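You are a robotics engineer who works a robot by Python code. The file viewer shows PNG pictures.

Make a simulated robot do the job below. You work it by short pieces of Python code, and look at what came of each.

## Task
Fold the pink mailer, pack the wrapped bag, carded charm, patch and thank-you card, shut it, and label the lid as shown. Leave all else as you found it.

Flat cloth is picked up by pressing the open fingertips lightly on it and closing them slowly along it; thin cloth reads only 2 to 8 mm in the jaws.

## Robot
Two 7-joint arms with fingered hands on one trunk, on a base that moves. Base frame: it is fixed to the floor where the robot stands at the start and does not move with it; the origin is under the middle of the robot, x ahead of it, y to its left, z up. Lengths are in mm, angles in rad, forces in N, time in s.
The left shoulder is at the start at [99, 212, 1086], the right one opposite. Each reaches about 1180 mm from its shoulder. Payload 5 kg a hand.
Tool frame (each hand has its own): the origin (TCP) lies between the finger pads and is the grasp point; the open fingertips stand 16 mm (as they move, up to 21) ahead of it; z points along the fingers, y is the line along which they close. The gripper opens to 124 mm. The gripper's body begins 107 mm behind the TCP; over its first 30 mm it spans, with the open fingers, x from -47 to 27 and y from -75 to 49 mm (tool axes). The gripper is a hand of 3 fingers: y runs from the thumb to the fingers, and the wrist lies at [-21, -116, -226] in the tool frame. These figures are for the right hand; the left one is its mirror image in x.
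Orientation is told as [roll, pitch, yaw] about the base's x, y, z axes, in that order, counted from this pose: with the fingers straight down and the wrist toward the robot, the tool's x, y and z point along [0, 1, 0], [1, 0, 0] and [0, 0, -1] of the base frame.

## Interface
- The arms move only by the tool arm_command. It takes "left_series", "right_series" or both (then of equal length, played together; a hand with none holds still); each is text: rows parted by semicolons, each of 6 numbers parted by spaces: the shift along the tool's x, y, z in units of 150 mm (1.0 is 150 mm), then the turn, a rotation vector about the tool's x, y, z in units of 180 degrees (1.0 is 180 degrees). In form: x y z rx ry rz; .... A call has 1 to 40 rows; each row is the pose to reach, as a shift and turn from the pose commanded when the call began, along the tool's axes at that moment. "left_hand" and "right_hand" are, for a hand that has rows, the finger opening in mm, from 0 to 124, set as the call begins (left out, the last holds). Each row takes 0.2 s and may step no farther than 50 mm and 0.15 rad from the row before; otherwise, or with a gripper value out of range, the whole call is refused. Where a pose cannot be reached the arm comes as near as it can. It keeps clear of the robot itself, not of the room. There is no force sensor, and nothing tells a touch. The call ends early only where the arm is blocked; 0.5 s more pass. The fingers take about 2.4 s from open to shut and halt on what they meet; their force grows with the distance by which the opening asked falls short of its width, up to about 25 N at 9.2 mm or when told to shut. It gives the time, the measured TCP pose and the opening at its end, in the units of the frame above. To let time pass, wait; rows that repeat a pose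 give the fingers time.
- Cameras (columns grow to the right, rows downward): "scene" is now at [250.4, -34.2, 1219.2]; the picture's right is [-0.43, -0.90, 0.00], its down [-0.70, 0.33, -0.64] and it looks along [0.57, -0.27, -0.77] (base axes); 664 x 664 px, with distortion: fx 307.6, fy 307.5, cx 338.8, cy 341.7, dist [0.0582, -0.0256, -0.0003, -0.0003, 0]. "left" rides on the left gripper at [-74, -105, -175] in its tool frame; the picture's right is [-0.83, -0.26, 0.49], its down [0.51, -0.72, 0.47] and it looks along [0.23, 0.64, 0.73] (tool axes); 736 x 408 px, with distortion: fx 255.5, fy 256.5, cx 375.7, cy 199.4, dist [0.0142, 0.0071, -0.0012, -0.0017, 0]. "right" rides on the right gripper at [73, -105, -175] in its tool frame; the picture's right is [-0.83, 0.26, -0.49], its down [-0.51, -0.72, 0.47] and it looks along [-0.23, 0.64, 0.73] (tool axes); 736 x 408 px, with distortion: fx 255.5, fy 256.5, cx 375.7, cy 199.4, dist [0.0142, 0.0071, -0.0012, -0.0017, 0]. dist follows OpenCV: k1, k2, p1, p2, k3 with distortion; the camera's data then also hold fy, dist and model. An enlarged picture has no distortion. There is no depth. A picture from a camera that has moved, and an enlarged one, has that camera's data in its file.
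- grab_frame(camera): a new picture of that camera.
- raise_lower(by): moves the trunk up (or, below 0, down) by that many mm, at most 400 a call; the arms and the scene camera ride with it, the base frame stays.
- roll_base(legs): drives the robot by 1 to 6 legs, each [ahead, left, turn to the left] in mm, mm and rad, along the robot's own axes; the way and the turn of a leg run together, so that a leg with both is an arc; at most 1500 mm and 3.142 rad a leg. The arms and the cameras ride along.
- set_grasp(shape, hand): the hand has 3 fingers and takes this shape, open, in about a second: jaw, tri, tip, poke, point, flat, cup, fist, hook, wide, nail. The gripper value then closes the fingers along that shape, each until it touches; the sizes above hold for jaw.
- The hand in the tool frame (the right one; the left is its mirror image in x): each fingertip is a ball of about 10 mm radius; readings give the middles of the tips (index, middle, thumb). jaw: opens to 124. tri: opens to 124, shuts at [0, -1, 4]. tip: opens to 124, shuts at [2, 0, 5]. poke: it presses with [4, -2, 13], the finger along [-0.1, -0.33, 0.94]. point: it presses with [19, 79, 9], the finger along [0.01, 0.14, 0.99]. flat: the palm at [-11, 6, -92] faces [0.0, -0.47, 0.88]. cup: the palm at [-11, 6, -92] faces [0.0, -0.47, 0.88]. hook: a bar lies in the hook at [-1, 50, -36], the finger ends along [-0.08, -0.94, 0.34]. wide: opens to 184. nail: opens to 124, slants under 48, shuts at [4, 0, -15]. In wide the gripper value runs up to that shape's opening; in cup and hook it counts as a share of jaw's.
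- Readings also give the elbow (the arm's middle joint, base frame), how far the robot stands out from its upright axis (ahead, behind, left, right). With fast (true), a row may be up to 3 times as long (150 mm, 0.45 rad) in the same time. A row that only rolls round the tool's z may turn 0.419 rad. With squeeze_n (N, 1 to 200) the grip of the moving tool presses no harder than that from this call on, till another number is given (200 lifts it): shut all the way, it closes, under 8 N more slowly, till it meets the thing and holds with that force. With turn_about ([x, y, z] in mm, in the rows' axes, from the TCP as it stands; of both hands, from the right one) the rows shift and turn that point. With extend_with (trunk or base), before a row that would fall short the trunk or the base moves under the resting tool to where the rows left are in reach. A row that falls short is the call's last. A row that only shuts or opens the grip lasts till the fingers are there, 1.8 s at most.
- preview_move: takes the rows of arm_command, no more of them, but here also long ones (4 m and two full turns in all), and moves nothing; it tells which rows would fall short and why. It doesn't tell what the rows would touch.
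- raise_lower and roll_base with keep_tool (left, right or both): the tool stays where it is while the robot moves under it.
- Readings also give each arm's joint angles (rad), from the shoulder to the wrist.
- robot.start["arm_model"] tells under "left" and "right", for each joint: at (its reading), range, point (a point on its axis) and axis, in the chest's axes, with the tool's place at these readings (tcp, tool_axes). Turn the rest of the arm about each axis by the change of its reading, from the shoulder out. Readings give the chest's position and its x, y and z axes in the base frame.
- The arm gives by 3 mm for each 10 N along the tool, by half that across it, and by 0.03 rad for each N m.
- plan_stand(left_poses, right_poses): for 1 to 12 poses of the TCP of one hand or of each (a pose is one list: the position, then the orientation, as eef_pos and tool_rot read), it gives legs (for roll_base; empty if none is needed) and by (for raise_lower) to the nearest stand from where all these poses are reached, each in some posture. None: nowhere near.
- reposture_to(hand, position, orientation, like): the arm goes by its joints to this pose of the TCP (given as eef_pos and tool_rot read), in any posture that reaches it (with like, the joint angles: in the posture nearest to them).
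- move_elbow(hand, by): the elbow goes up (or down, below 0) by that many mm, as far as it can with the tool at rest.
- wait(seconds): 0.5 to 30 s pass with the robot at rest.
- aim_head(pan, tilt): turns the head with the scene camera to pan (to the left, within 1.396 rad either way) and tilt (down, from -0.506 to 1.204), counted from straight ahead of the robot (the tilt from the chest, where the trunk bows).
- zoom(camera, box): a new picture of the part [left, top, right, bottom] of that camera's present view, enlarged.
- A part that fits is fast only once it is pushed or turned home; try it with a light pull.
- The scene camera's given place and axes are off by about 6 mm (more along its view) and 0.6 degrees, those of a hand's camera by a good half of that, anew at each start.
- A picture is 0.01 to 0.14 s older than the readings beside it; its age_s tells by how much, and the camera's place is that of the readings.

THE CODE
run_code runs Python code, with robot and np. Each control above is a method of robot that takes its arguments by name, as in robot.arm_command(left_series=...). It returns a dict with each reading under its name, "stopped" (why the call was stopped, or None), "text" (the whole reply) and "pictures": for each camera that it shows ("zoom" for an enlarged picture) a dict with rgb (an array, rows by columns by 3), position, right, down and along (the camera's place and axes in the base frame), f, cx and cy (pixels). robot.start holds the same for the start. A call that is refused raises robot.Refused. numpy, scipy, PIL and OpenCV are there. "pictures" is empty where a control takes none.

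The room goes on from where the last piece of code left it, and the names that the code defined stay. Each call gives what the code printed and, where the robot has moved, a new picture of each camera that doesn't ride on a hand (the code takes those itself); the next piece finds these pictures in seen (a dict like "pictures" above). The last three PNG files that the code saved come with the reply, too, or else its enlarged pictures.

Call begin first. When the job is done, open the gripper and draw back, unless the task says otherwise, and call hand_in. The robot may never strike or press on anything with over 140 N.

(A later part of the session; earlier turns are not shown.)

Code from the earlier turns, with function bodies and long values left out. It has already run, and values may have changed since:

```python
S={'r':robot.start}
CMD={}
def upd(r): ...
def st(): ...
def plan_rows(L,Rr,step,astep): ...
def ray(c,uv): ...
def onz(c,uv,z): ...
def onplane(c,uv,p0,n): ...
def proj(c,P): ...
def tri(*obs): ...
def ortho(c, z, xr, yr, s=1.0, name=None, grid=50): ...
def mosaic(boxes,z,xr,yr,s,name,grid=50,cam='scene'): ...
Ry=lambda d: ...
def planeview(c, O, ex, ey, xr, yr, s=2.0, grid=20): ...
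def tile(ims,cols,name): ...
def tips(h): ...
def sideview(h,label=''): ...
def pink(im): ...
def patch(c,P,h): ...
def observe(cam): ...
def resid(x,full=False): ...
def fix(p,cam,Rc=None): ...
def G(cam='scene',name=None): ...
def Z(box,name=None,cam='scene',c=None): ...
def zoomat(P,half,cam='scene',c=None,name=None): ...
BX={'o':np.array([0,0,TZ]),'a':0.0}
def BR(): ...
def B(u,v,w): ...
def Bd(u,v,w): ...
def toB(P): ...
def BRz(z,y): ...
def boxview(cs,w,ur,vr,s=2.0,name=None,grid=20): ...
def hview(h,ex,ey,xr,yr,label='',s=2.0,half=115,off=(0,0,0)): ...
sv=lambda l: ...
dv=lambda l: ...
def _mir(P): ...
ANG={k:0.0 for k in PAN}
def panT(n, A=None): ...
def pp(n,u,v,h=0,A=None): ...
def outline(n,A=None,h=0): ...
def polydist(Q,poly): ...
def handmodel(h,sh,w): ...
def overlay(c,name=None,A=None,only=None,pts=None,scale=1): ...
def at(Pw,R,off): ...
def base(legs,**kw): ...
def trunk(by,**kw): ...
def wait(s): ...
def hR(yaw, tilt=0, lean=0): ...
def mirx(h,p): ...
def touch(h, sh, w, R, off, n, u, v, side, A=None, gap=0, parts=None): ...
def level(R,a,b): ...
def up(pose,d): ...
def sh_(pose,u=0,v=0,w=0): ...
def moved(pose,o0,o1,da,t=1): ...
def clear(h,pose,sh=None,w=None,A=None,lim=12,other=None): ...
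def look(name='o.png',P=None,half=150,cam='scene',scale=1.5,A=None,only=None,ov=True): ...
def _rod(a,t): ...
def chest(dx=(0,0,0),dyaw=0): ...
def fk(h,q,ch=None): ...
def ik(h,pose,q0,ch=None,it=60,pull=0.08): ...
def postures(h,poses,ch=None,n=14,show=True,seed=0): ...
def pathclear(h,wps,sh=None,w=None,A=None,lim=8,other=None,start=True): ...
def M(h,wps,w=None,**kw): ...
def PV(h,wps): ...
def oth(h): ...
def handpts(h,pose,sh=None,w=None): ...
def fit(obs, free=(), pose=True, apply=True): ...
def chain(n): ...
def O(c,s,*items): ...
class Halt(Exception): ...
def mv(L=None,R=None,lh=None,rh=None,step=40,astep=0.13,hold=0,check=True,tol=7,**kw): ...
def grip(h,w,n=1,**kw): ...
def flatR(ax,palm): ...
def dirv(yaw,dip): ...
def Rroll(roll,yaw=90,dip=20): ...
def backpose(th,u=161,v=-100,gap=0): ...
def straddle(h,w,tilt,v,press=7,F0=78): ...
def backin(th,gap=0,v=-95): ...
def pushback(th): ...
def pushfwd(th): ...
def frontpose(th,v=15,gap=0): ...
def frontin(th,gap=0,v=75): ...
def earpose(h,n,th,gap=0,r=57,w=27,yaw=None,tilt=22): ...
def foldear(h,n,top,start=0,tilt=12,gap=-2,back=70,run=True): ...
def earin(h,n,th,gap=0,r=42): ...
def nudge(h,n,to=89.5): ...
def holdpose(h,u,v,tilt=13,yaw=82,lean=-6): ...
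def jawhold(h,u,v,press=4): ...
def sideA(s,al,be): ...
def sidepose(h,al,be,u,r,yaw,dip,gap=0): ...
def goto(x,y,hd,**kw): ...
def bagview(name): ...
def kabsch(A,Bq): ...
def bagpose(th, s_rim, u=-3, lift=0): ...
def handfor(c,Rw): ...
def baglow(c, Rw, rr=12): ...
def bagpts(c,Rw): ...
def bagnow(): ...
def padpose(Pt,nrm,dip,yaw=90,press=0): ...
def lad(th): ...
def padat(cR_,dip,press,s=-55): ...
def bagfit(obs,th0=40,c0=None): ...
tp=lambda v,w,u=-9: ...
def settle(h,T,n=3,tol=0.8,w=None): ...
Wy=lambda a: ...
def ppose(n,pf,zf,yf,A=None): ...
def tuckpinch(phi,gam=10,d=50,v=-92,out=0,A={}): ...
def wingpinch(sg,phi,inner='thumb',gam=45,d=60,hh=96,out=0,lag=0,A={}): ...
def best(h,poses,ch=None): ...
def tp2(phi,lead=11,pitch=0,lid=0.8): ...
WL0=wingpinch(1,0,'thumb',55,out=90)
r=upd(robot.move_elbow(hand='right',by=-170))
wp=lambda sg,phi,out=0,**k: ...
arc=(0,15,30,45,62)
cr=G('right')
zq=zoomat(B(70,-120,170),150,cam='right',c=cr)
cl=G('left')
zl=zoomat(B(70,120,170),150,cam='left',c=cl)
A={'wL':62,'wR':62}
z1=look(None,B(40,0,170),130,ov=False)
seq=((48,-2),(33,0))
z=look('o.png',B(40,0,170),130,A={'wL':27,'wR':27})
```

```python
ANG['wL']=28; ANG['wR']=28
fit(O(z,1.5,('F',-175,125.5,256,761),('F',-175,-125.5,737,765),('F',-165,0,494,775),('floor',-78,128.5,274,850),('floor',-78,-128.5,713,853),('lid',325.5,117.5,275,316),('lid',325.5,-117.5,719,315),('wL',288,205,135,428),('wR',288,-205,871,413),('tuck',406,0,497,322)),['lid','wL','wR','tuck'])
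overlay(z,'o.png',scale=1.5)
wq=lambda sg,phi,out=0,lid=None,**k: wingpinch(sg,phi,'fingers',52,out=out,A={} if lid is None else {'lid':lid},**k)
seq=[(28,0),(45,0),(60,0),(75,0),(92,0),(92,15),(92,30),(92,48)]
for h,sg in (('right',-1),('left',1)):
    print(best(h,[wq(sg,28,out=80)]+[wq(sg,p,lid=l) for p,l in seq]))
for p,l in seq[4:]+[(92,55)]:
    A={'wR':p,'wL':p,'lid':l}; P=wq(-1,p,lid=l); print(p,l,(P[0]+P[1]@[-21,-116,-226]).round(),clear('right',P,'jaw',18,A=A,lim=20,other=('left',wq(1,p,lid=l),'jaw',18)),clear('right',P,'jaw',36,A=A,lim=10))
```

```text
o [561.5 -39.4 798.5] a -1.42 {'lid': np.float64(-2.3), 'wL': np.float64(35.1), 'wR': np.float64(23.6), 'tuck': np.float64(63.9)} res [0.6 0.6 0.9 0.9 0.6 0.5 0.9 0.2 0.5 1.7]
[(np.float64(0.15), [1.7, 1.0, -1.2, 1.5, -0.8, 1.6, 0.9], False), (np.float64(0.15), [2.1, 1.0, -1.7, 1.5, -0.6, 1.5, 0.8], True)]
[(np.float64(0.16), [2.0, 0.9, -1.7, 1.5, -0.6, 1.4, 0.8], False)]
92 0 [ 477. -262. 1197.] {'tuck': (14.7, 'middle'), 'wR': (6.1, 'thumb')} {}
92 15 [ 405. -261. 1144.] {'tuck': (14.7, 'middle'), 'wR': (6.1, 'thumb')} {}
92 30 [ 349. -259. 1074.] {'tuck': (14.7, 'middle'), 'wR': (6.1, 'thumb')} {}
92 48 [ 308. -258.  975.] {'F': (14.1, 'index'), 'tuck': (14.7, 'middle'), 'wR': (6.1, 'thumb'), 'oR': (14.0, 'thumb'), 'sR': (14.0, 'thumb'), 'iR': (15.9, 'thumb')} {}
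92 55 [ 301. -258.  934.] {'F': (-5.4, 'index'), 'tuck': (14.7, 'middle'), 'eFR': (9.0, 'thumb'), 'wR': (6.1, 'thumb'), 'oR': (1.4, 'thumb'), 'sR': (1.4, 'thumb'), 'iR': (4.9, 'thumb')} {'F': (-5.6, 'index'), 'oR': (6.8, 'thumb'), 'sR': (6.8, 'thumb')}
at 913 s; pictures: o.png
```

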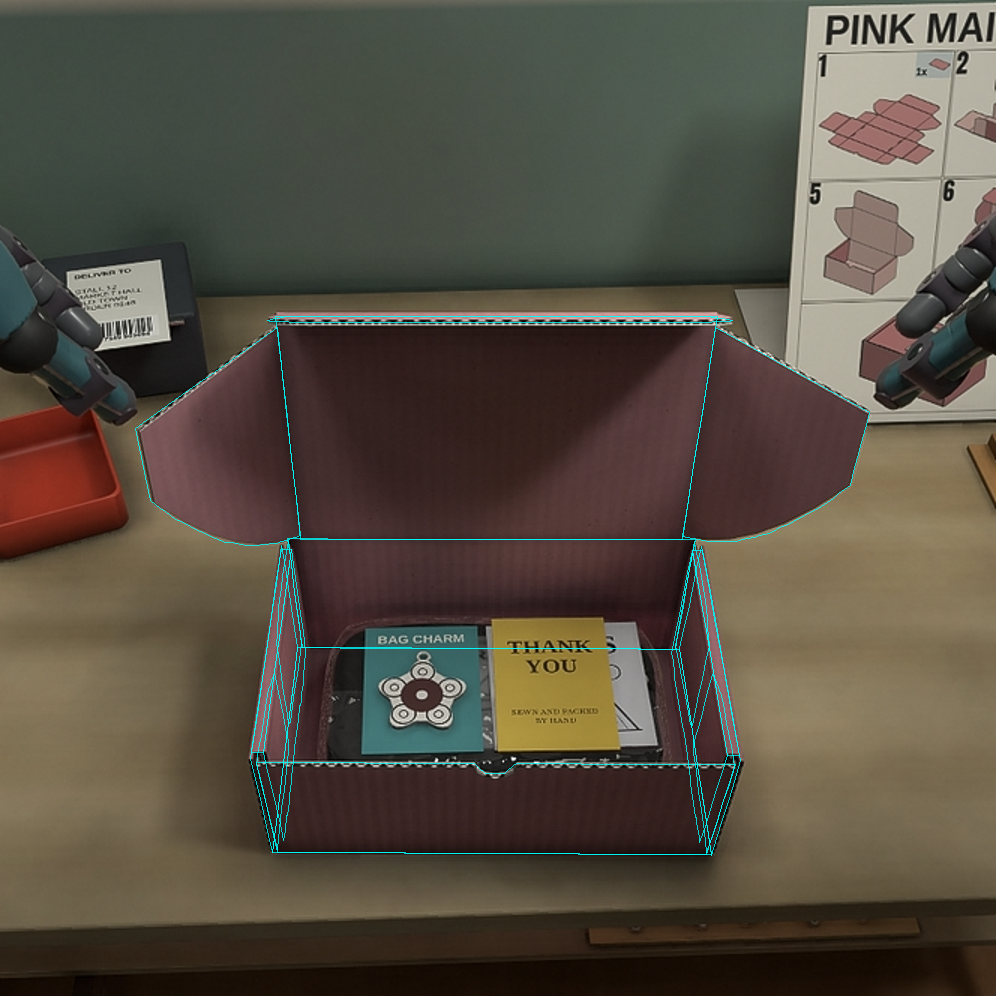

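```python
def turnpath(sg):
    ph=ANG['wL' if sg>0 else 'wR']; E=wq(sg,ph,out=85); h='left' if sg>0 else 'right'
    p1=B(45,sg*240,290)
    return [(p1,hR(-sg*15,0,0)),(p1,hR(-sg*70,0,0)),(B(20,sg*230,275),hR(-sg*115,10,0)),E]
for h,sg in (('right',-1),('left',1)):
    w=turnpath(sg); print(pathclear(h,w,'jaw',40,lim=20),PV(h,w+[wq(sg,ANG['wL' if sg>0 else 'wR'])]+[wq(sg,p,lid=l) for p,l in seq[1:]]))
    print([(P[0]+P[1]@mirx(h,[-21,-116,-226])).round() for P in w])
```

```text
{} right hand would fall short: row 8, 9, 10, 15 (row 8: joint 3, 7 at its end (1 is at the shoulder); short by 1.0 mm and 0.698 rad; another posture of the arm reaches the last pose; with extend_with the robot looks for a place from which the rows are in reach)
[array([ 493., -328., 1314.]), array([ 578., -396., 1314.]), array([ 656., -402., 1276.]), array([ 689., -421., 1246.])]
{} every row is in reach
[array([ 507.,  252., 1314.]), array([ 595.,  316., 1314.]), array([ 674.,  318., 1276.]), array([ 656.,  334., 1253.])]
at 913 s; pictures: scene
```

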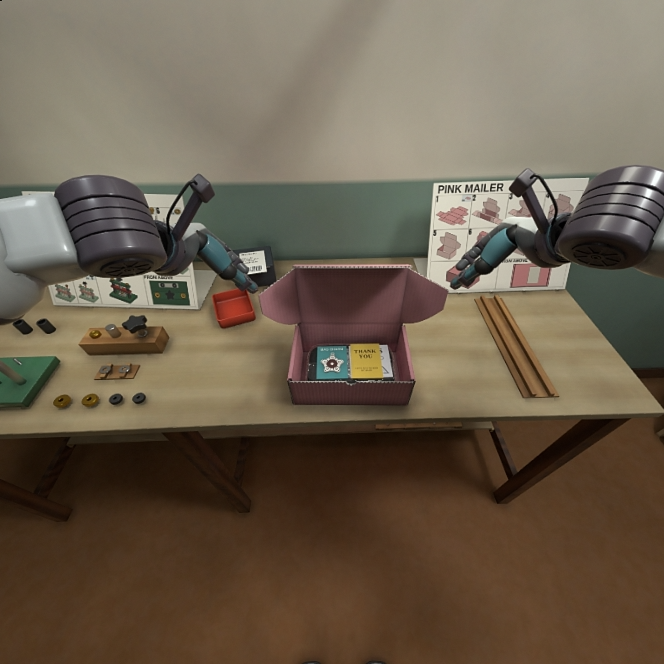

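```python
trunk(90); st()
for h,sg in (('right',-1),('left',1)):
    w=turnpath(sg); print(pathclear(h,w,'jaw',40,lim=20),PV(h,w+[wq(sg,ANG['wL' if sg>0 else 'wR'])]+[wq(sg,p,lid=l) for p,l in seq[1:]]))
    q=S['r'][h+'_joint angles']
    rows=plan_rows(w if h=='left' else None,w if h=='right' else None,60,0.3)[h]+[wq(sg,p,lid=l) for p,l in seq]
    out=[]
    for P in rows:
        q,e,m,el=ik(h,P,q,it=14); out.append(round(float(m),2))
    print(out,q.round(2))
```

```text
left p [ 611.   164.5 1145.8] z [ 0.23 -0.49 -0.84] y [ 0.85  0.52 -0.07] w 36.6 jaw err [0. 0. 0.] 0.0 elb [ 193.  571. 1206.] q [ 1.09  0.95 -0.87  2.12  0.74 -1.36  1.74]
right p [ 615.7 -251.5 1145.1] z [ 0.23  0.49 -0.84] y [ 0.86 -0.51 -0.06] w 36.6 jaw err [0. 0. 0.] 0.0 elb [ 154. -625. 1221.] q [ 1.05  1.03 -0.82  2.08  0.81 -1.26  1.63]
clock 914.9 base [-77.5, -10.8, -0.008] trunk [-553.0, 10.0]
{} right hand would fall short: row 8, 9, 10 (row 8: joint 3, 5, 7 at its end (1 is at the shoulder); short by 2.0 mm and 0.471 rad; another posture of the arm reaches the last pose; with extend_with the robot looks for a place from which the rows are in reach)
[0.47, 0.5, 0.52, 0.54, 0.6, 0.66, 0.74, 0.82, 0.71, 0.56, 0.4, 0.37, 0.33, 0.27, 0.45, 0.74, 0.81, 0.67, 0.55, 0.42, 0.38, 0.47] [ 0.2   0.78 -0.63  2.04 -0.47 -0.17 -0.36]
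{} every row is in reach
[0.43, 0.48, 0.52, 0.55, 0.6, 0.67, 0.75, 0.84, 0.73, 0.58, 0.42, 0.45, 0.47, 0.47, 0.44, 0.73, 0.82, 0.68, 0.56, 0.43, 0.4, 0.49] [ 0.26  0.73 -0.7   2.03 -0.4  -0.2  -0.45]
at 915 s; pictures: scene
```

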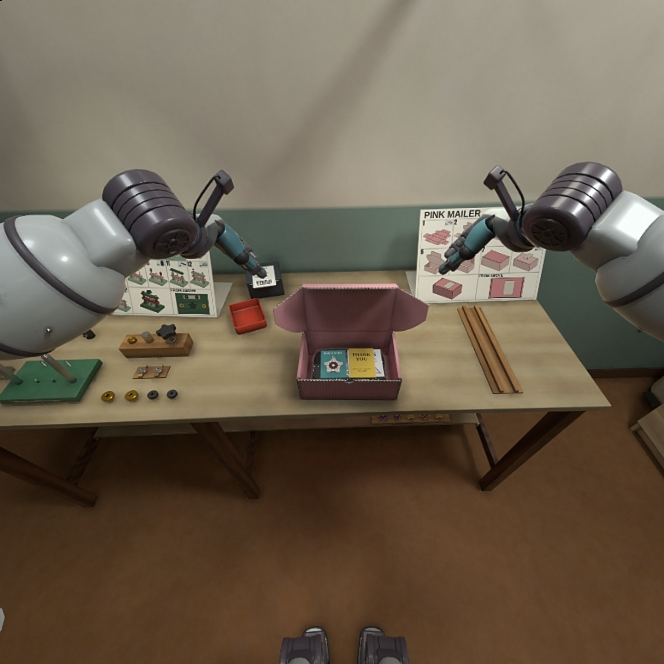

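```python
wR_=turnpath(-1); wL_=turnpath(1)
mv(L=wL_[:2],R=wR_[:2],lh=40,rh=40); st()
for h,sg,w in (('right',-1,wR_),('left',1,wL_)):
    print(PV(h,w[2:]+[wq(sg,ANG['wL' if sg>0 else 'wR'])]+[wq(sg,p,lid=l) for p,l in seq[1:]]))
mv(L=wL_[2:],R=wR_[2:]); st()
z=look('o.png',B(40,0,170),115)
cr=G('right'); zq=zoomat(B(60,-140,170),170,cam='right',c=cr); cl=G('left'); zl=zoomat(B(60,140,170),170,cam='left',c=cl); tile([overlay(zl),overlay(zq)],2,'r.png')
```

```text
left p [ 612.5  200.  1091.3] z [ 0. -0. -1.] y [ 0.32 -0.95  0.  ] w 40.7 jaw err [0.1 0.6 2.8] 0.4 elb [ 227.  559. 1247.] q [ 1.27  0.92 -1.03  1.67  1.67 -1.21 -0.61]
right p [ 600.4 -281.2 1091.4] z [-0.  0. -1.] y [0.37 0.93 0.  ] w 40.5 jaw err [-0.1 -0.7  2.9] 0.3 elb [ 196. -604. 1241.] q [ 1.22  0.97 -0.96  1.68  1.68 -1.24 -0.64]
clock 919.2 base [-77.4, -10.8, -0.008] trunk [-553.0, 10.0]
every row is in reach
every row is in reach
left p [ 604.7  167.3 1068.2] z [ 0.25 -0.51 -0.82] y [-0.83 -0.56  0.09] w 40.7 jaw err [-0.7 -0.5  2.5] 0.2 elb [ 254.  508. 1188.] q [ 1.15  0.77 -0.87  1.44  2.04 -1.6  -2.13]
right p [ 613.4 -260.7 1067.9] z [ 0.17  0.56 -0.81] y [-0.9   0.42  0.1 ] w 40.5 jaw err [-0.7 -0.2  4.5] 0.3 elb [ 262. -525. 1186.] q [ 1.18  0.73 -0.83  1.25  2.04 -1.84 -2.34]
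clock 922.7 base [-77.5, -10.9, -0.008] trunk [-553.0, 10.0]
at 923 s; pictures: scene, o.png, r.png
```

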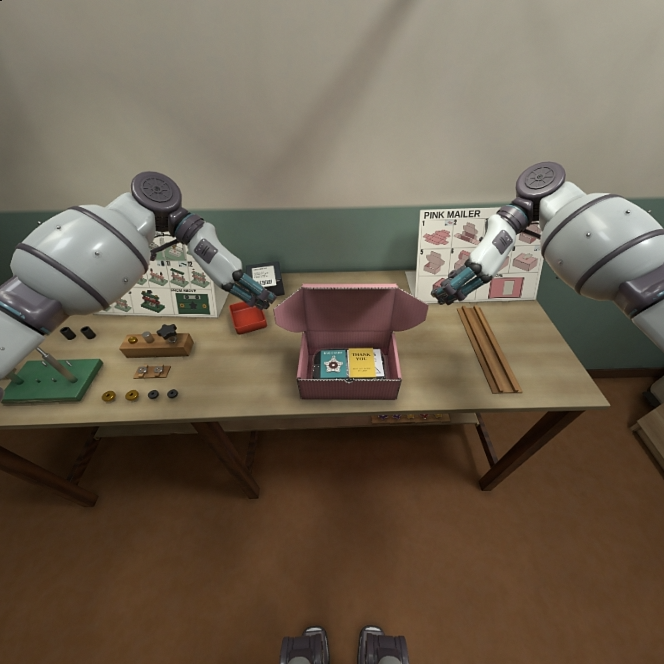

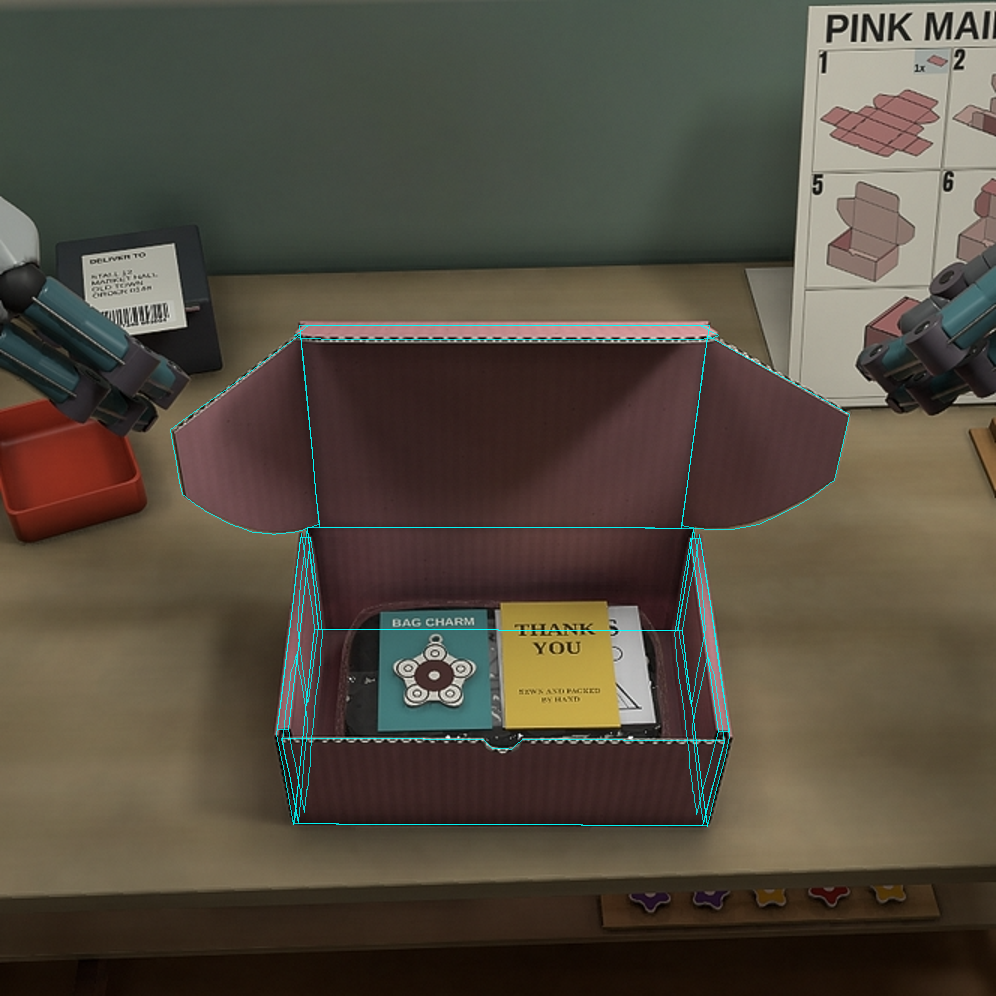

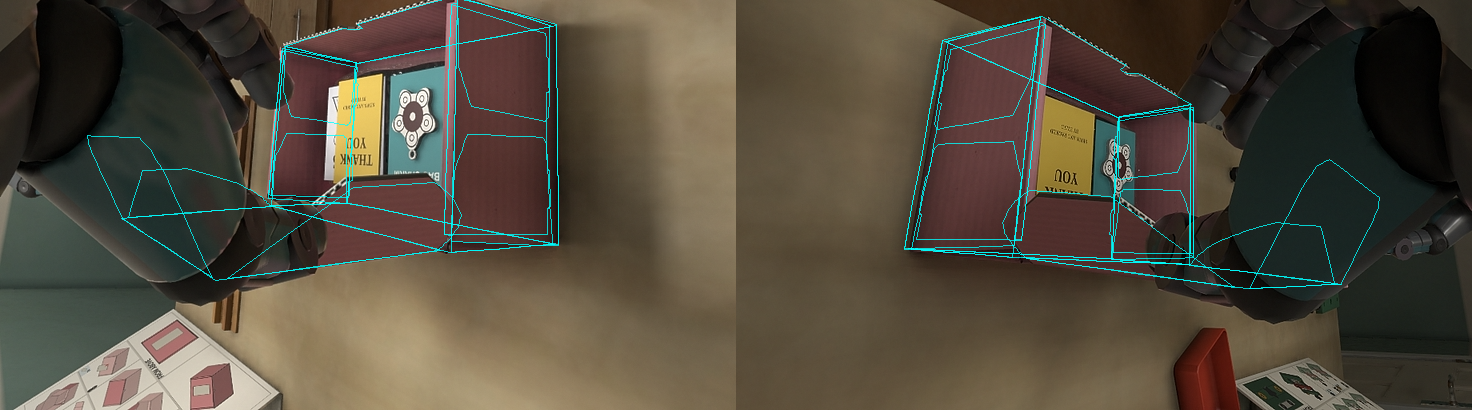

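```python
aL,aR=ANG['wL'],ANG['wR']
dn=lambda P: up(P,-2)
mv(L=[dn(wq(1,aL))],R=[dn(wq(-1,aR))],step=20)
mv(L=[CMD['left']],R=[CMD['right']],lh=0,rh=0,squeeze_n=10); print(S['r']['left_width'],S['r']['right_width'])
mv(L=[dn(wq(1,p,lag=l)) for p,l in ((42,-2),(50,-4),(58,-5),(65,-5))],R=[dn(wq(-1,p,lag=l)) for p,l in ((33,-2),(44,-4),(55,-5),(65,-5))],astep=0.1); st()
A={'wL':65,'wR':65}
z=look('o.png',B(40,0,170),115,A=A)
cr=G('right'); zq=zoomat(B(40,-110,130),150,cam='right',c=cr); cl=G('left'); zl=zoomat(B(40,110,130),150,cam='left',c=cl); tile([overlay(zl,A=A),overlay(zq,A=A)],2,'r.png')
```

```text
2.0 0.1
left p [605.6 101.  998.6] z [ 0.48 -0.22 -0.85] y [-0.36 -0.93  0.03] w 2.0 jaw err [-1.1  0.5  2.7] 0.5 elb [ 211.  527. 1158.] q [ 1.01  0.82 -0.94  1.75  1.64 -1.01 -1.5 ]
right p [ 600.  -180.4  998.9] z [ 0.48  0.2  -0.85] y [-0.32  0.95  0.04] w 0.1 jaw err [0.3 1.1 3. ] 0.3 elb [ 179. -578. 1150.] q [ 0.95  0.87 -0.85  1.76  1.66 -1.04 -1.52]
clock 929.2 base [-77.4, -10.8, -0.008] trunk [-553.0, 10.0]
at 929 s; pictures: scene, o.png, r.png
```

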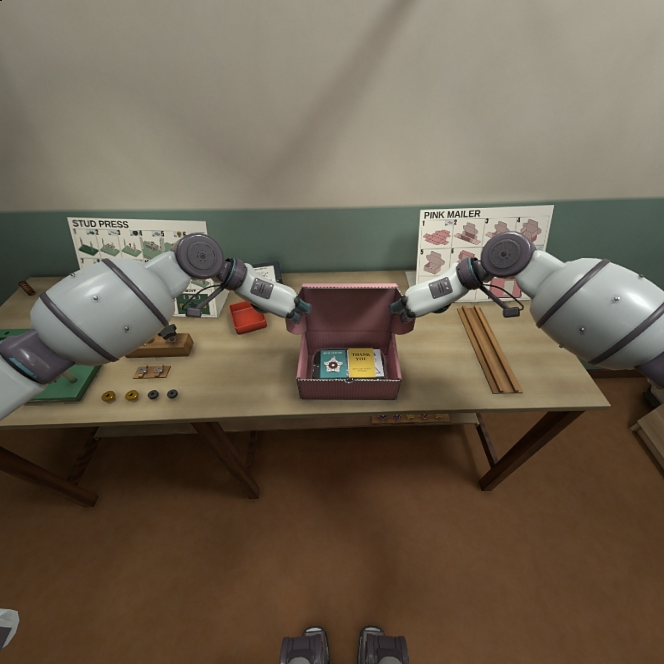

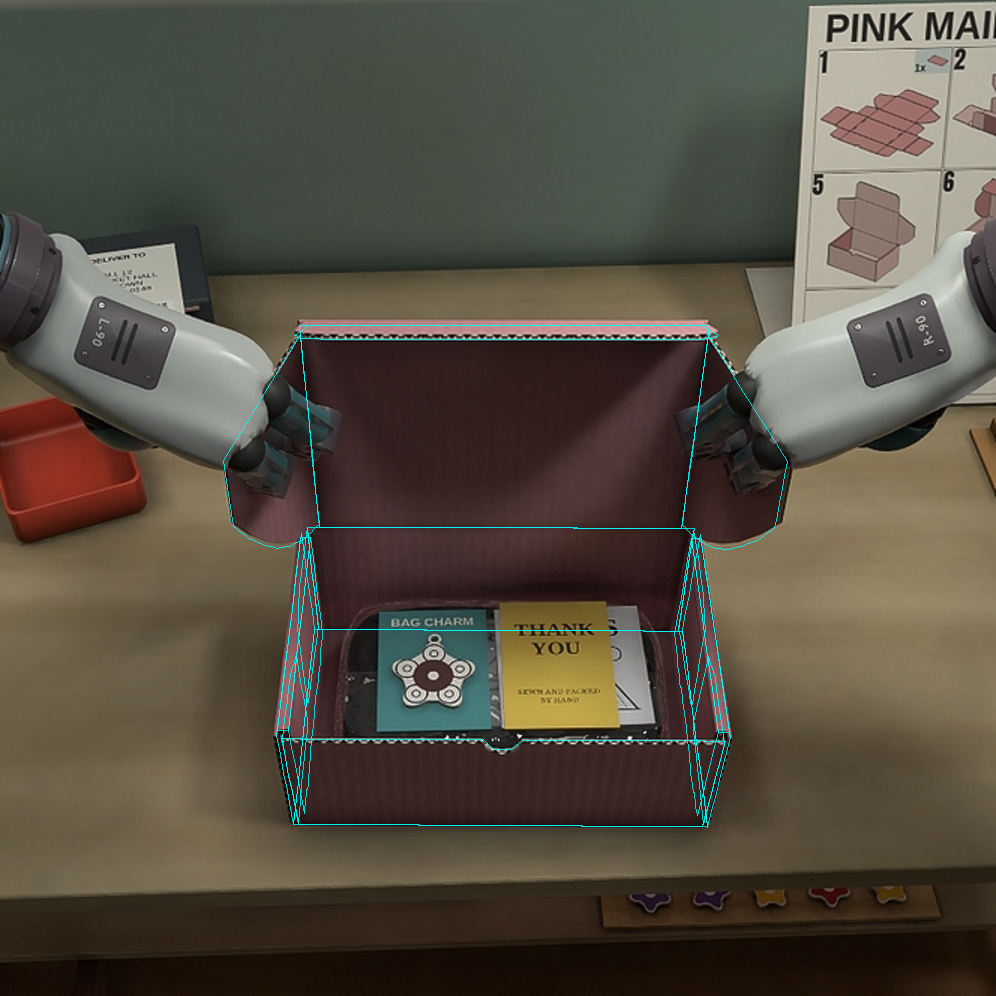

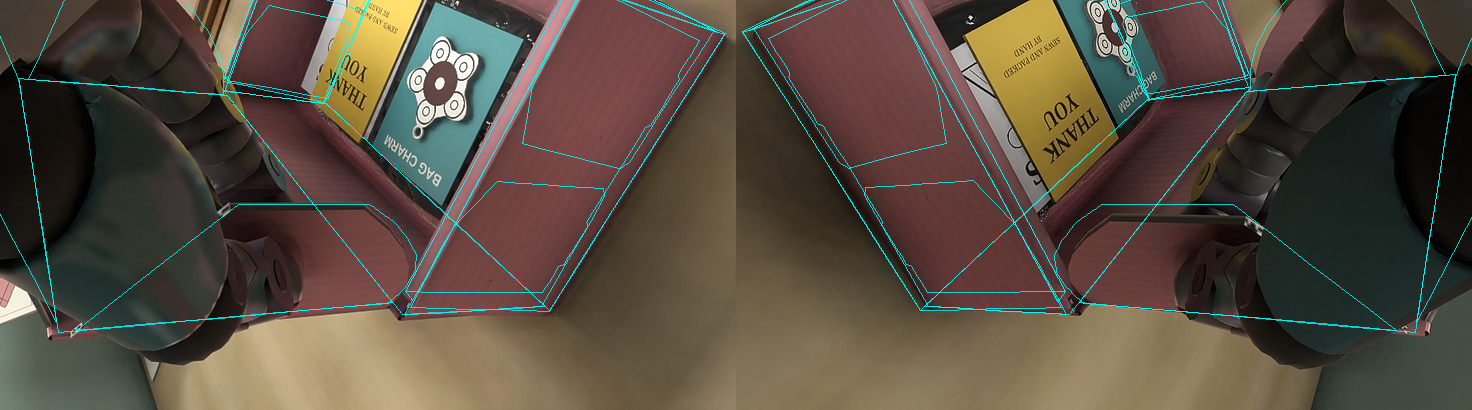

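```python
mv(L=[dn(wq(1,p,lag=-5)) for p in (75,85,94)],R=[dn(wq(-1,p,lag=-5)) for p in (77,88,98)],astep=0.1); st()
A={'wL':94,'wR':94}
z=look('o.png',B(40,0,140),90,A=A)
cr=G('right'); zq=zoomat(B(40,-110,130),150,cam='right',c=cr); cl=G('left'); zl=zoomat(B(40,110,130),150,cam='left',c=cl); tile([overlay(zl,A=A),overlay(zq,A=A)],2,'r.png')
```

```text
left p [601.   71.4 998.1] z [ 0.52  0.09 -0.85] y [ 0.14 -0.99 -0.02] w 1.9 jaw err [-0.6  0.5  1.7] 0.5 elb [ 217.  511. 1138.] q [ 0.98  0.78 -0.98  1.95  0.96 -0.96 -0.62]
right p [ 596.1 -147.8  999.6] z [ 0.5  -0.15 -0.86] y [ 0.25  0.97 -0.03] w 0.1 jaw err [-0.6 -0.3  3.2] 0.3 elb [ 186. -560. 1137.] q [ 0.92  0.82 -0.91  1.98  0.91 -1.   -0.56]
clock 931.6 base [-77.4, -10.8, -0.008] trunk [-553.0, 10.0]
at 932 s; pictures: scene, o.png, r.png
```

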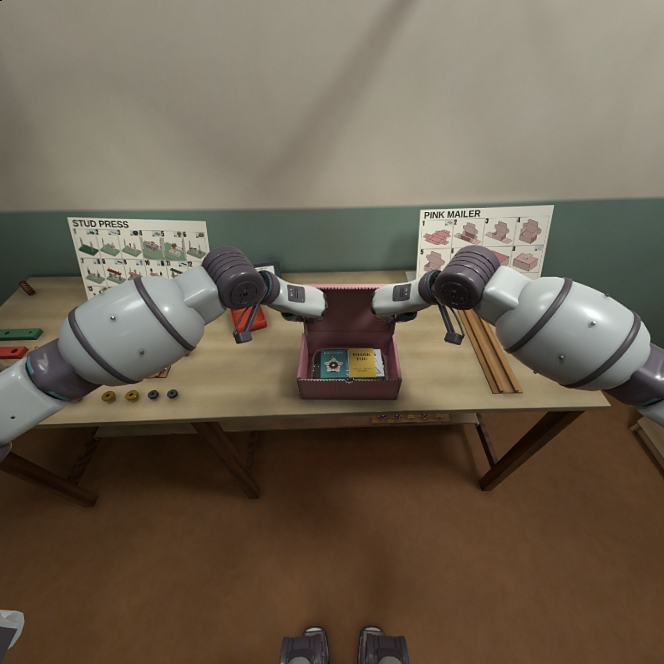

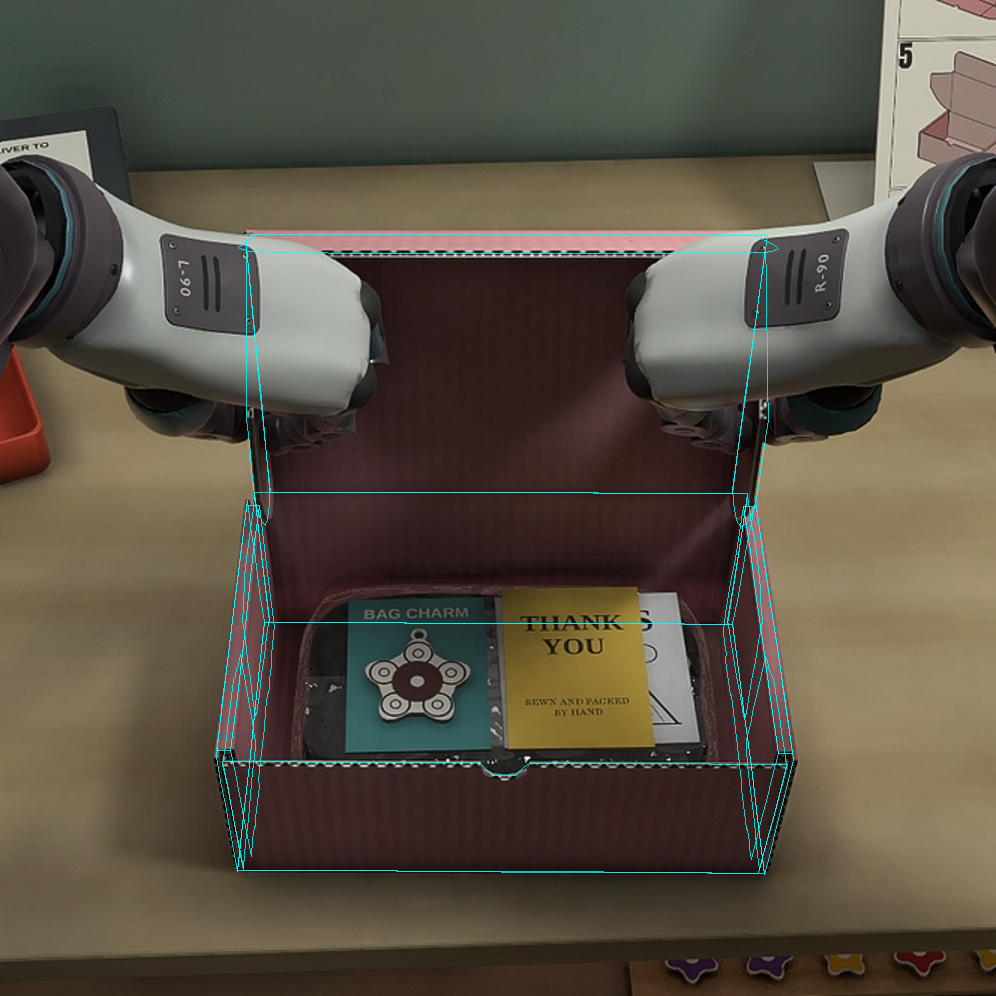

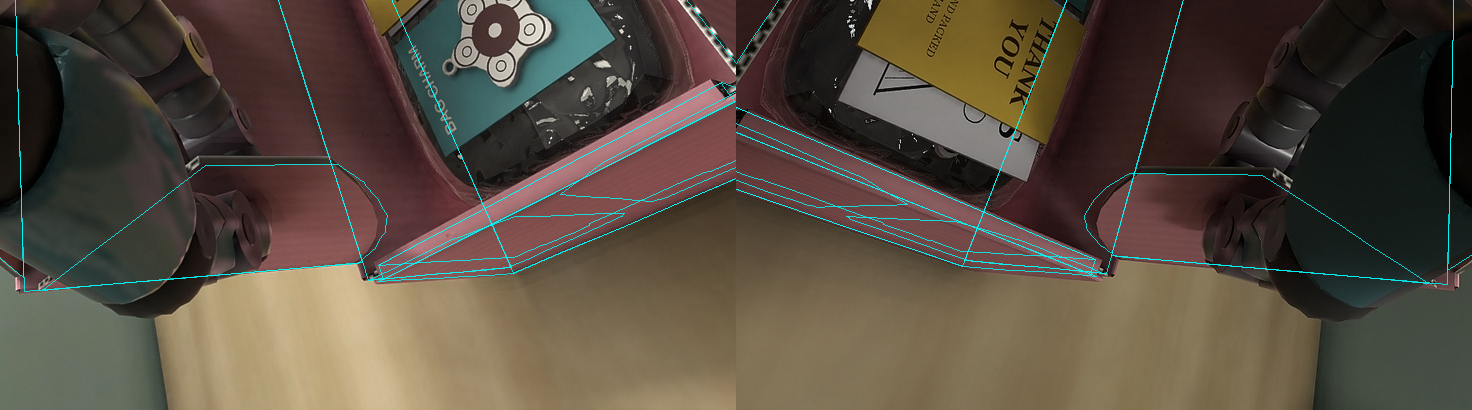

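```python
def lidp(sg,lid,Bb,phi,lag,out=0,dw=-2): return up(wingpinch(sg,phi,'fingers',52,out=out,lag=lag,A={'lid':lid,'B':Bb}),dw)
sq=((3,86.5),(9,87.5),(15,88),(22,88))
mv(L=[lidp(1,l,b,94,-4) for l,b in sq],R=[lidp(-1,l,b,97.5,-4) for l,b in sq],astep=0.07,step=15); st()
A={'wL':94,'wR':94,'lid':22,'B':88}
z=look('o.png',B(20,0,130),90,A=A)
cr=G('right'); zq=zoomat(B(40,-110,110),150,cam='right',c=cr); cl=G('left'); zl=zoomat(B(40,110,110),150,cam='left',c=cl); tile([overlay(zl,A=A),overlay(zq,A=A)],2,'r.png')
```

```text
left p [553.9  72.3 968.1] z [ 0.84  0.06 -0.53] y [ 0.11 -0.99  0.05] w 0.9 jaw err [-2.7  0.2  4. ] 0.1 elb [ 109.  533. 1074.] q [ 0.61  0.84 -0.89  2.14  0.26 -0.64 -0.51]
right p [ 550.5 -145.6  969. ] z [ 0.83 -0.14 -0.53] y [0.21 0.98 0.07] w 0.1 jaw err [-1.2  1.3  4.7] 0.2 elb [  68. -575. 1072.] q [ 0.53  0.87 -0.81  2.16  0.2  -0.65 -0.44]
clock 933.7 base [-77.5, -10.8, -0.008] trunk [-553.0, 10.0]
at 934 s; pictures: scene, o.png, r.png
```

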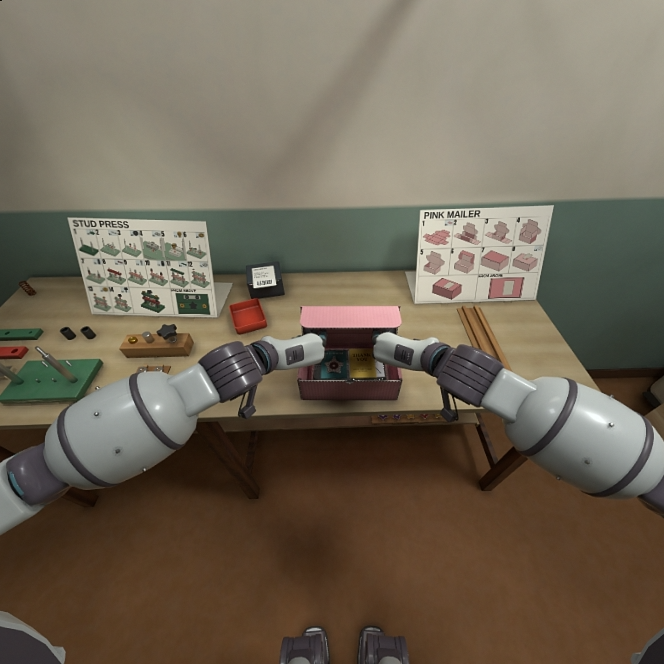

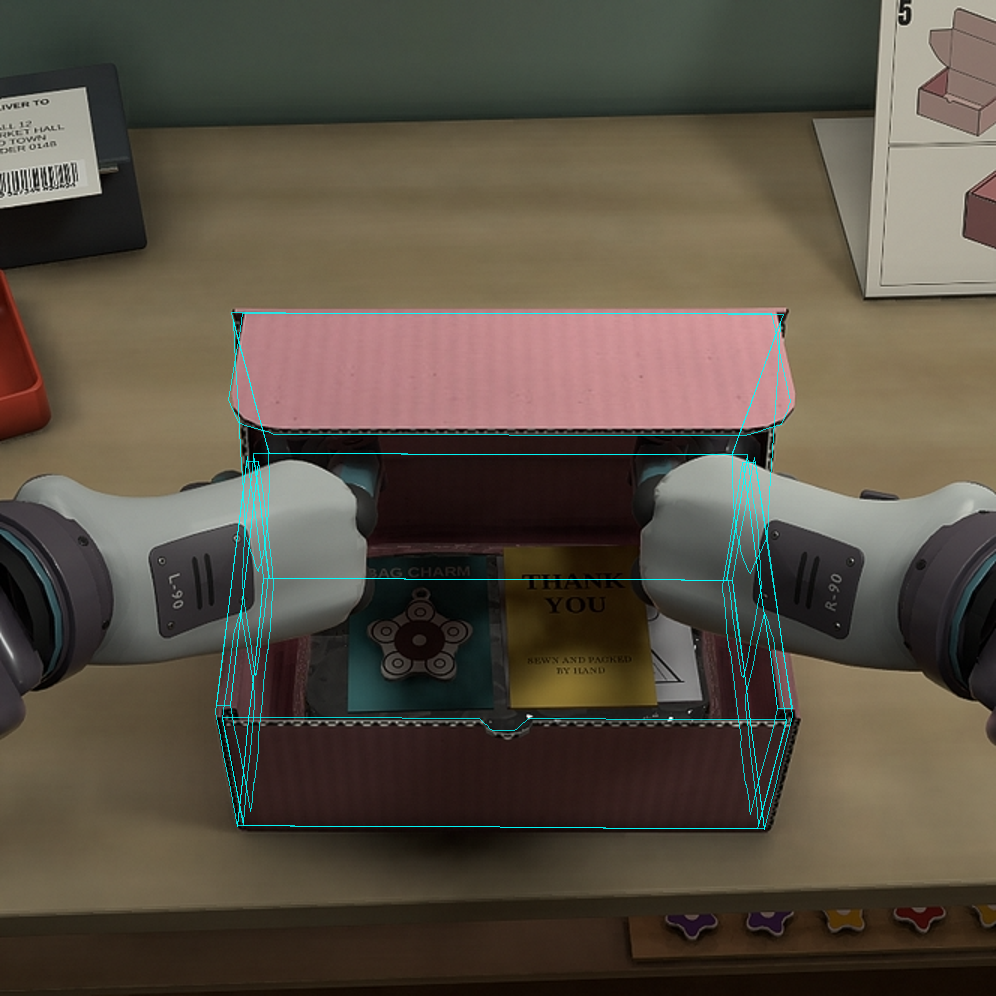

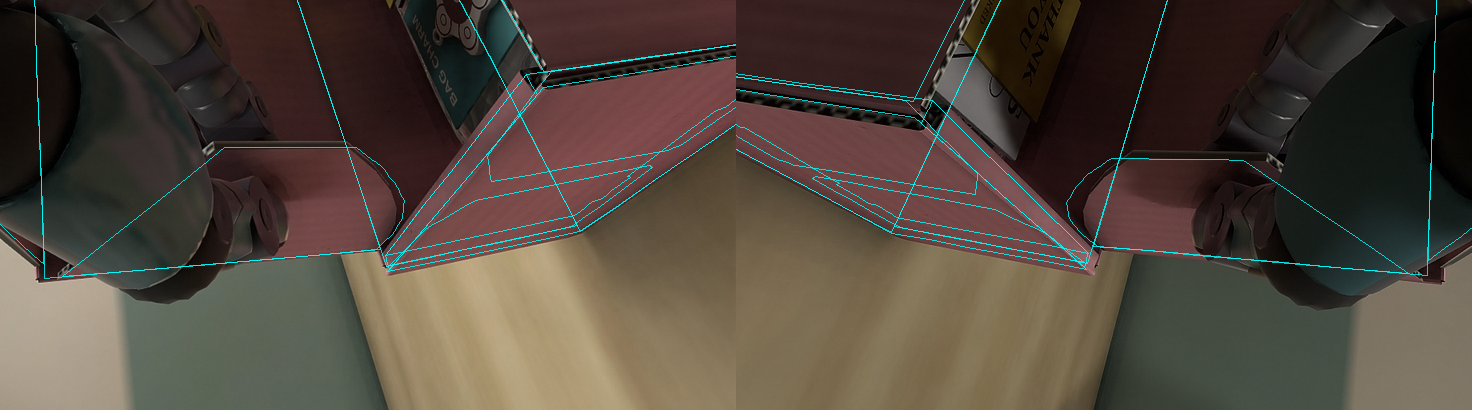

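```python
sq=((29,88),(36,88),(42,88),(47,88))
A={'wL':94,'wR':94,'lid':47,'B':88}
print(clear('right',lidp(-1,47,88,96,-2,dw=0),'jaw',18,A=A,lim=25),clear('right',lidp(-1,47,88,92,0,out=50,dw=2),'jaw',30,A=A,lim=25))
mv(L=[lidp(1,l,b,93,-2,dw=-3) for l,b in sq],R=[lidp(-1,l,b,96,-2,dw=-3) for l,b in sq],astep=0.07,step=15); st()
z=look('o.png',B(0,0,130),90,A=A)
cr=G('right'); zq=zoomat(B(0,-110,110),170,cam='right',c=cr); cl=G('left'); zl=zoomat(B(0,110,110),170,cam='left',c=cl); tile([overlay(zl,A=A),overlay(zq,A=A)],2,'r.png')
```

```text
{'F': (13.8, 'index'), 'tuck': (10.6, 'middle'), 'eFR': (15.9, 'thumb'), 'wR': (4.2, 'thumb'), 'oR': (9.8, 'thumb'), 'sR': (9.8, 'thumb'), 'iR': (11.1, 'thumb')} {'F': (13.5, 'index'), 'tuck': (13.7, 'middle'), 'eFR': (24.3, 'thumb'), 'wR': (16.2, 'index'), 'oR': (20.7, 'thumb'), 'sR': (20.7, 'thumb'), 'iR': (23.2, 'thumb')}
left p [533.3  75.  921.9] z [ 0.99  0.03 -0.13] y [ 0.04 -1.    0.06] w 0.8 jaw err [-2.1  1.4  3. ] 0.1 elb [-26. 472. 977.] q [ 0.17  0.65 -0.6   2.02 -0.35 -0.17 -0.57]
right p [ 530.  -148.6  923.3] z [ 0.98 -0.11 -0.13] y [0.13 0.99 0.1 ] w 0.1 jaw err [-0.2 -0.7  4.1] 0.3 elb [ -66. -496.  972.] q [ 0.09  0.63 -0.5   2.03 -0.41 -0.15 -0.5 ]
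clock 935.7 base [-77.5, -10.8, -0.008] trunk [-553.0, 10.0]
at 936 s; pictures: scene, o.png, r.png
```

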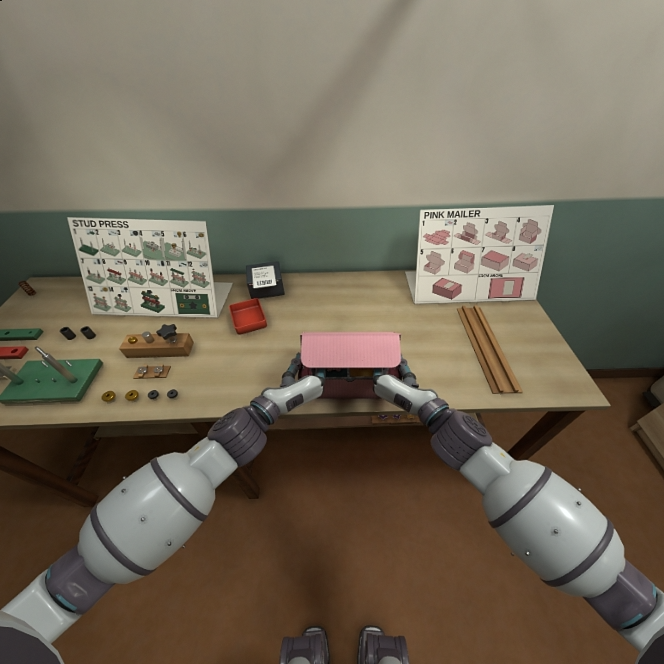

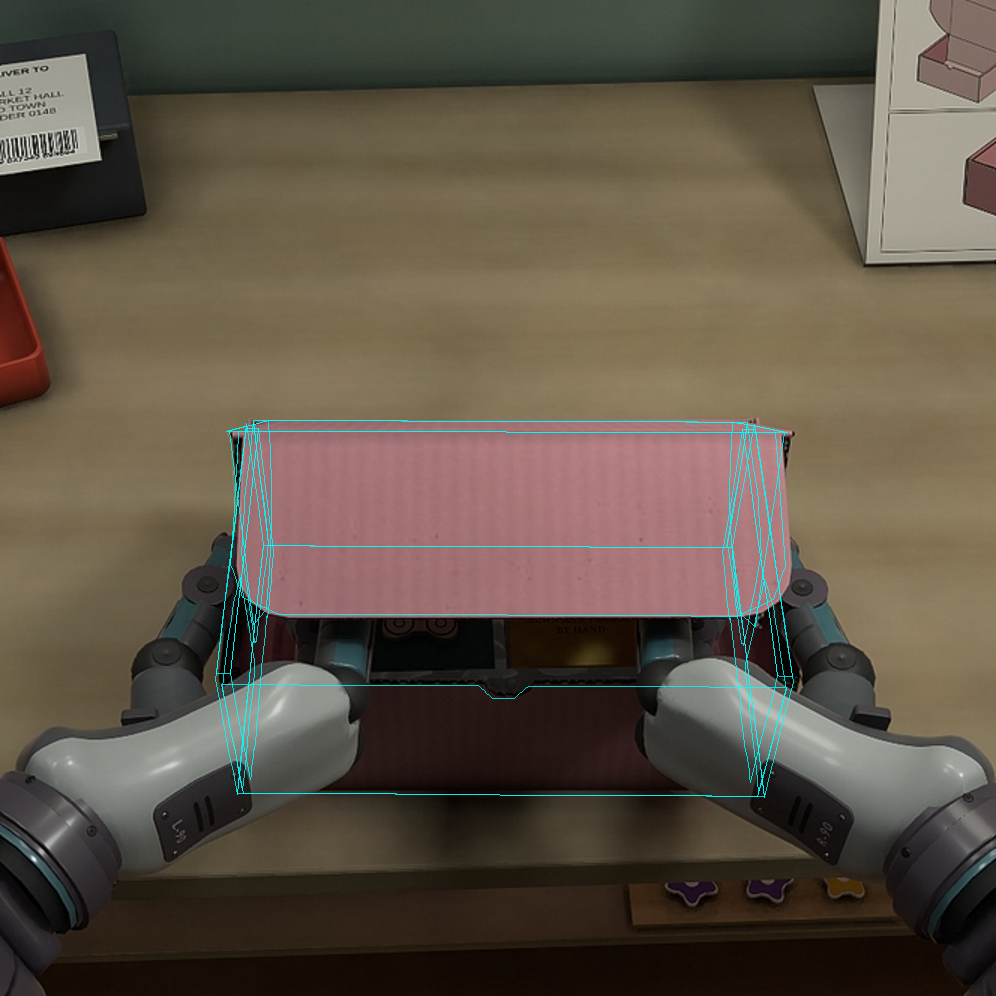

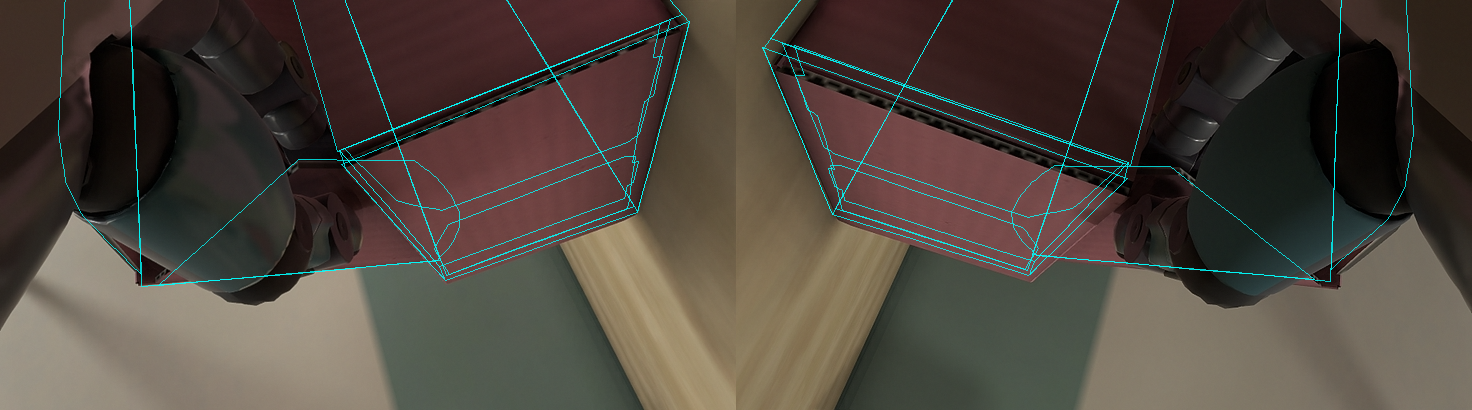

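```python
ANG.update({'wL':91,'wR':91,'lid':47,'B':88}); BX['o']=BX['o']+Bd(0,-2,0)
P=CMD['left']; zz=P[1][:,2]
w1=[(P[0]-zz*40+Bd(0,3,1),P[1]),(P[0]-zz*95+Bd(0,8,0),P[1]),(P[0]-zz*95+Bd(0,110,15),P[1])]
print(pathclear('left',w1,'jaw',30,lim=14),PV('left',w1))
STOP=touch('left','jaw',30,hR(-70,0,0),(0,0,4),'lid',290,70,-1,gap=14)
w2=[(B(-70,210,240),hR(-70,0,0)),up(STOP,50),STOP]
print(toB(STOP[0]).round(),clear('left',STOP,'jaw',30,lim=25,other=oth('right')))
print(grip('left',30)); M('left',w1,step=20); print(pathclear('left',w2,lim=14,other=oth('right')),PV('left',w2))
z=look('o.png',B(0,0,130),110)
```

```text
{'F': (9.6, 'index', '1/18'), 'wL': (12.5, 'thumb', '1/18'), 'oL': (12.0, 'thumb', '1/18'), 'sL': (12.0, 'thumb', '1/18')} every row is in reach
[ 23.  70. 207.] {'lid': (14.0, 'thumb'), 'wL': (22.3, 'thumb')}
30.1
{'lid': (14.0, 'thumb', '39/39')} every row is in reach
at 940 s; pictures: scene, o.png
```

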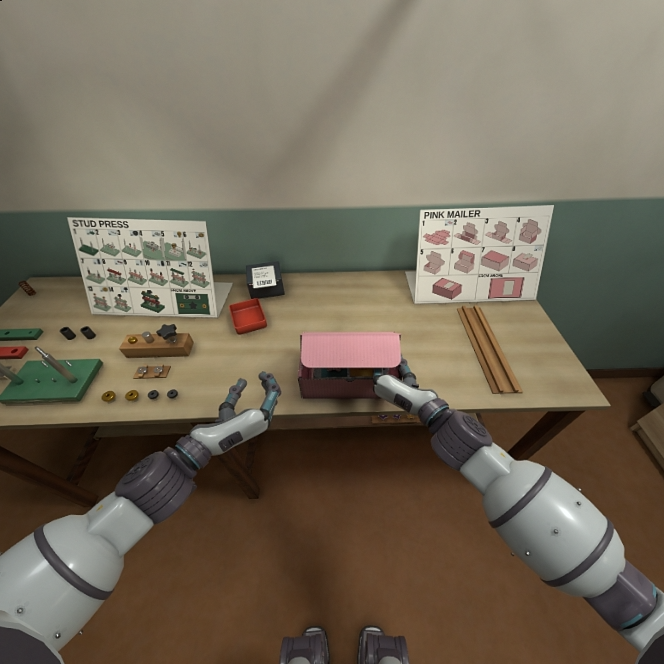

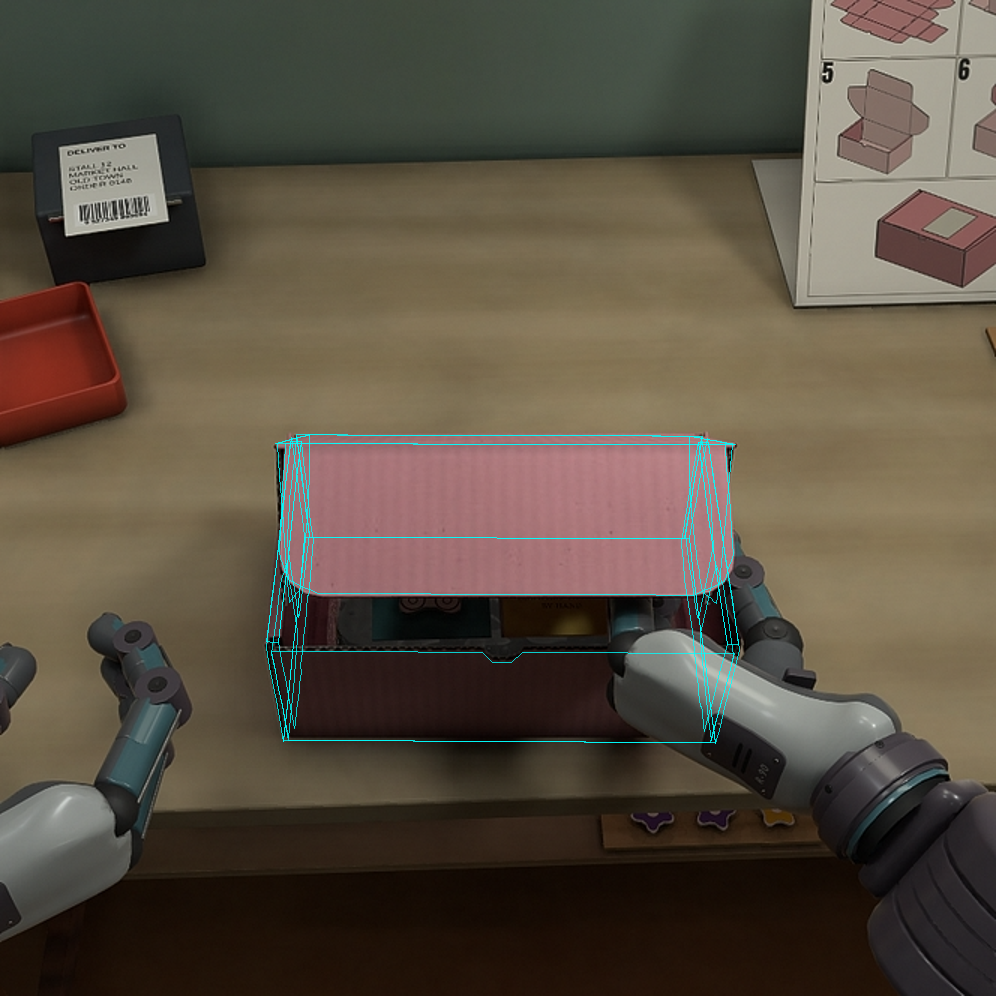

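```python
M('left',w2); 
z0=look(None,B(0,0,130),110,ov=False)
print(grip('right',30)); wait(1.0); st()
z=look('o.png',B(0,0,130),110)
cl=G('left'); zl=zoomat(B(0,110,130),170,cam='left',c=cl); cr=G('right'); zq=zoomat(B(0,-110,110),170,cam='right',c=cr); tile([overlay(zl),overlay(zq)],2,'r.png')
```

```text
31.0
left p [ 584.    27.2 1008.9] z [ 0.  0. -1.] y [ 0.32 -0.95  0.  ] w 30.1 jaw err [-2.2 -0.8  3.5] 0.2 elb [ 270.  462. 1146.] q [ 1.09  0.65 -0.97  1.74  1.32 -1.2  -0.37]
right p [ 530.4 -148.7  921.6] z [ 0.99 -0.11 -0.13] y [0.12 0.99 0.1 ] w 30.9 jaw err [ 0.2 -0.8  2.4] 0.2 elb [ -65. -494.  973.] q [ 0.09  0.63 -0.5   2.03 -0.41 -0.15 -0.5 ]
clock 947.3 base [-77.4, -10.8, -0.008] trunk [-553.0, 10.0]
at 947 s; pictures: scene, o.png, r.png
```

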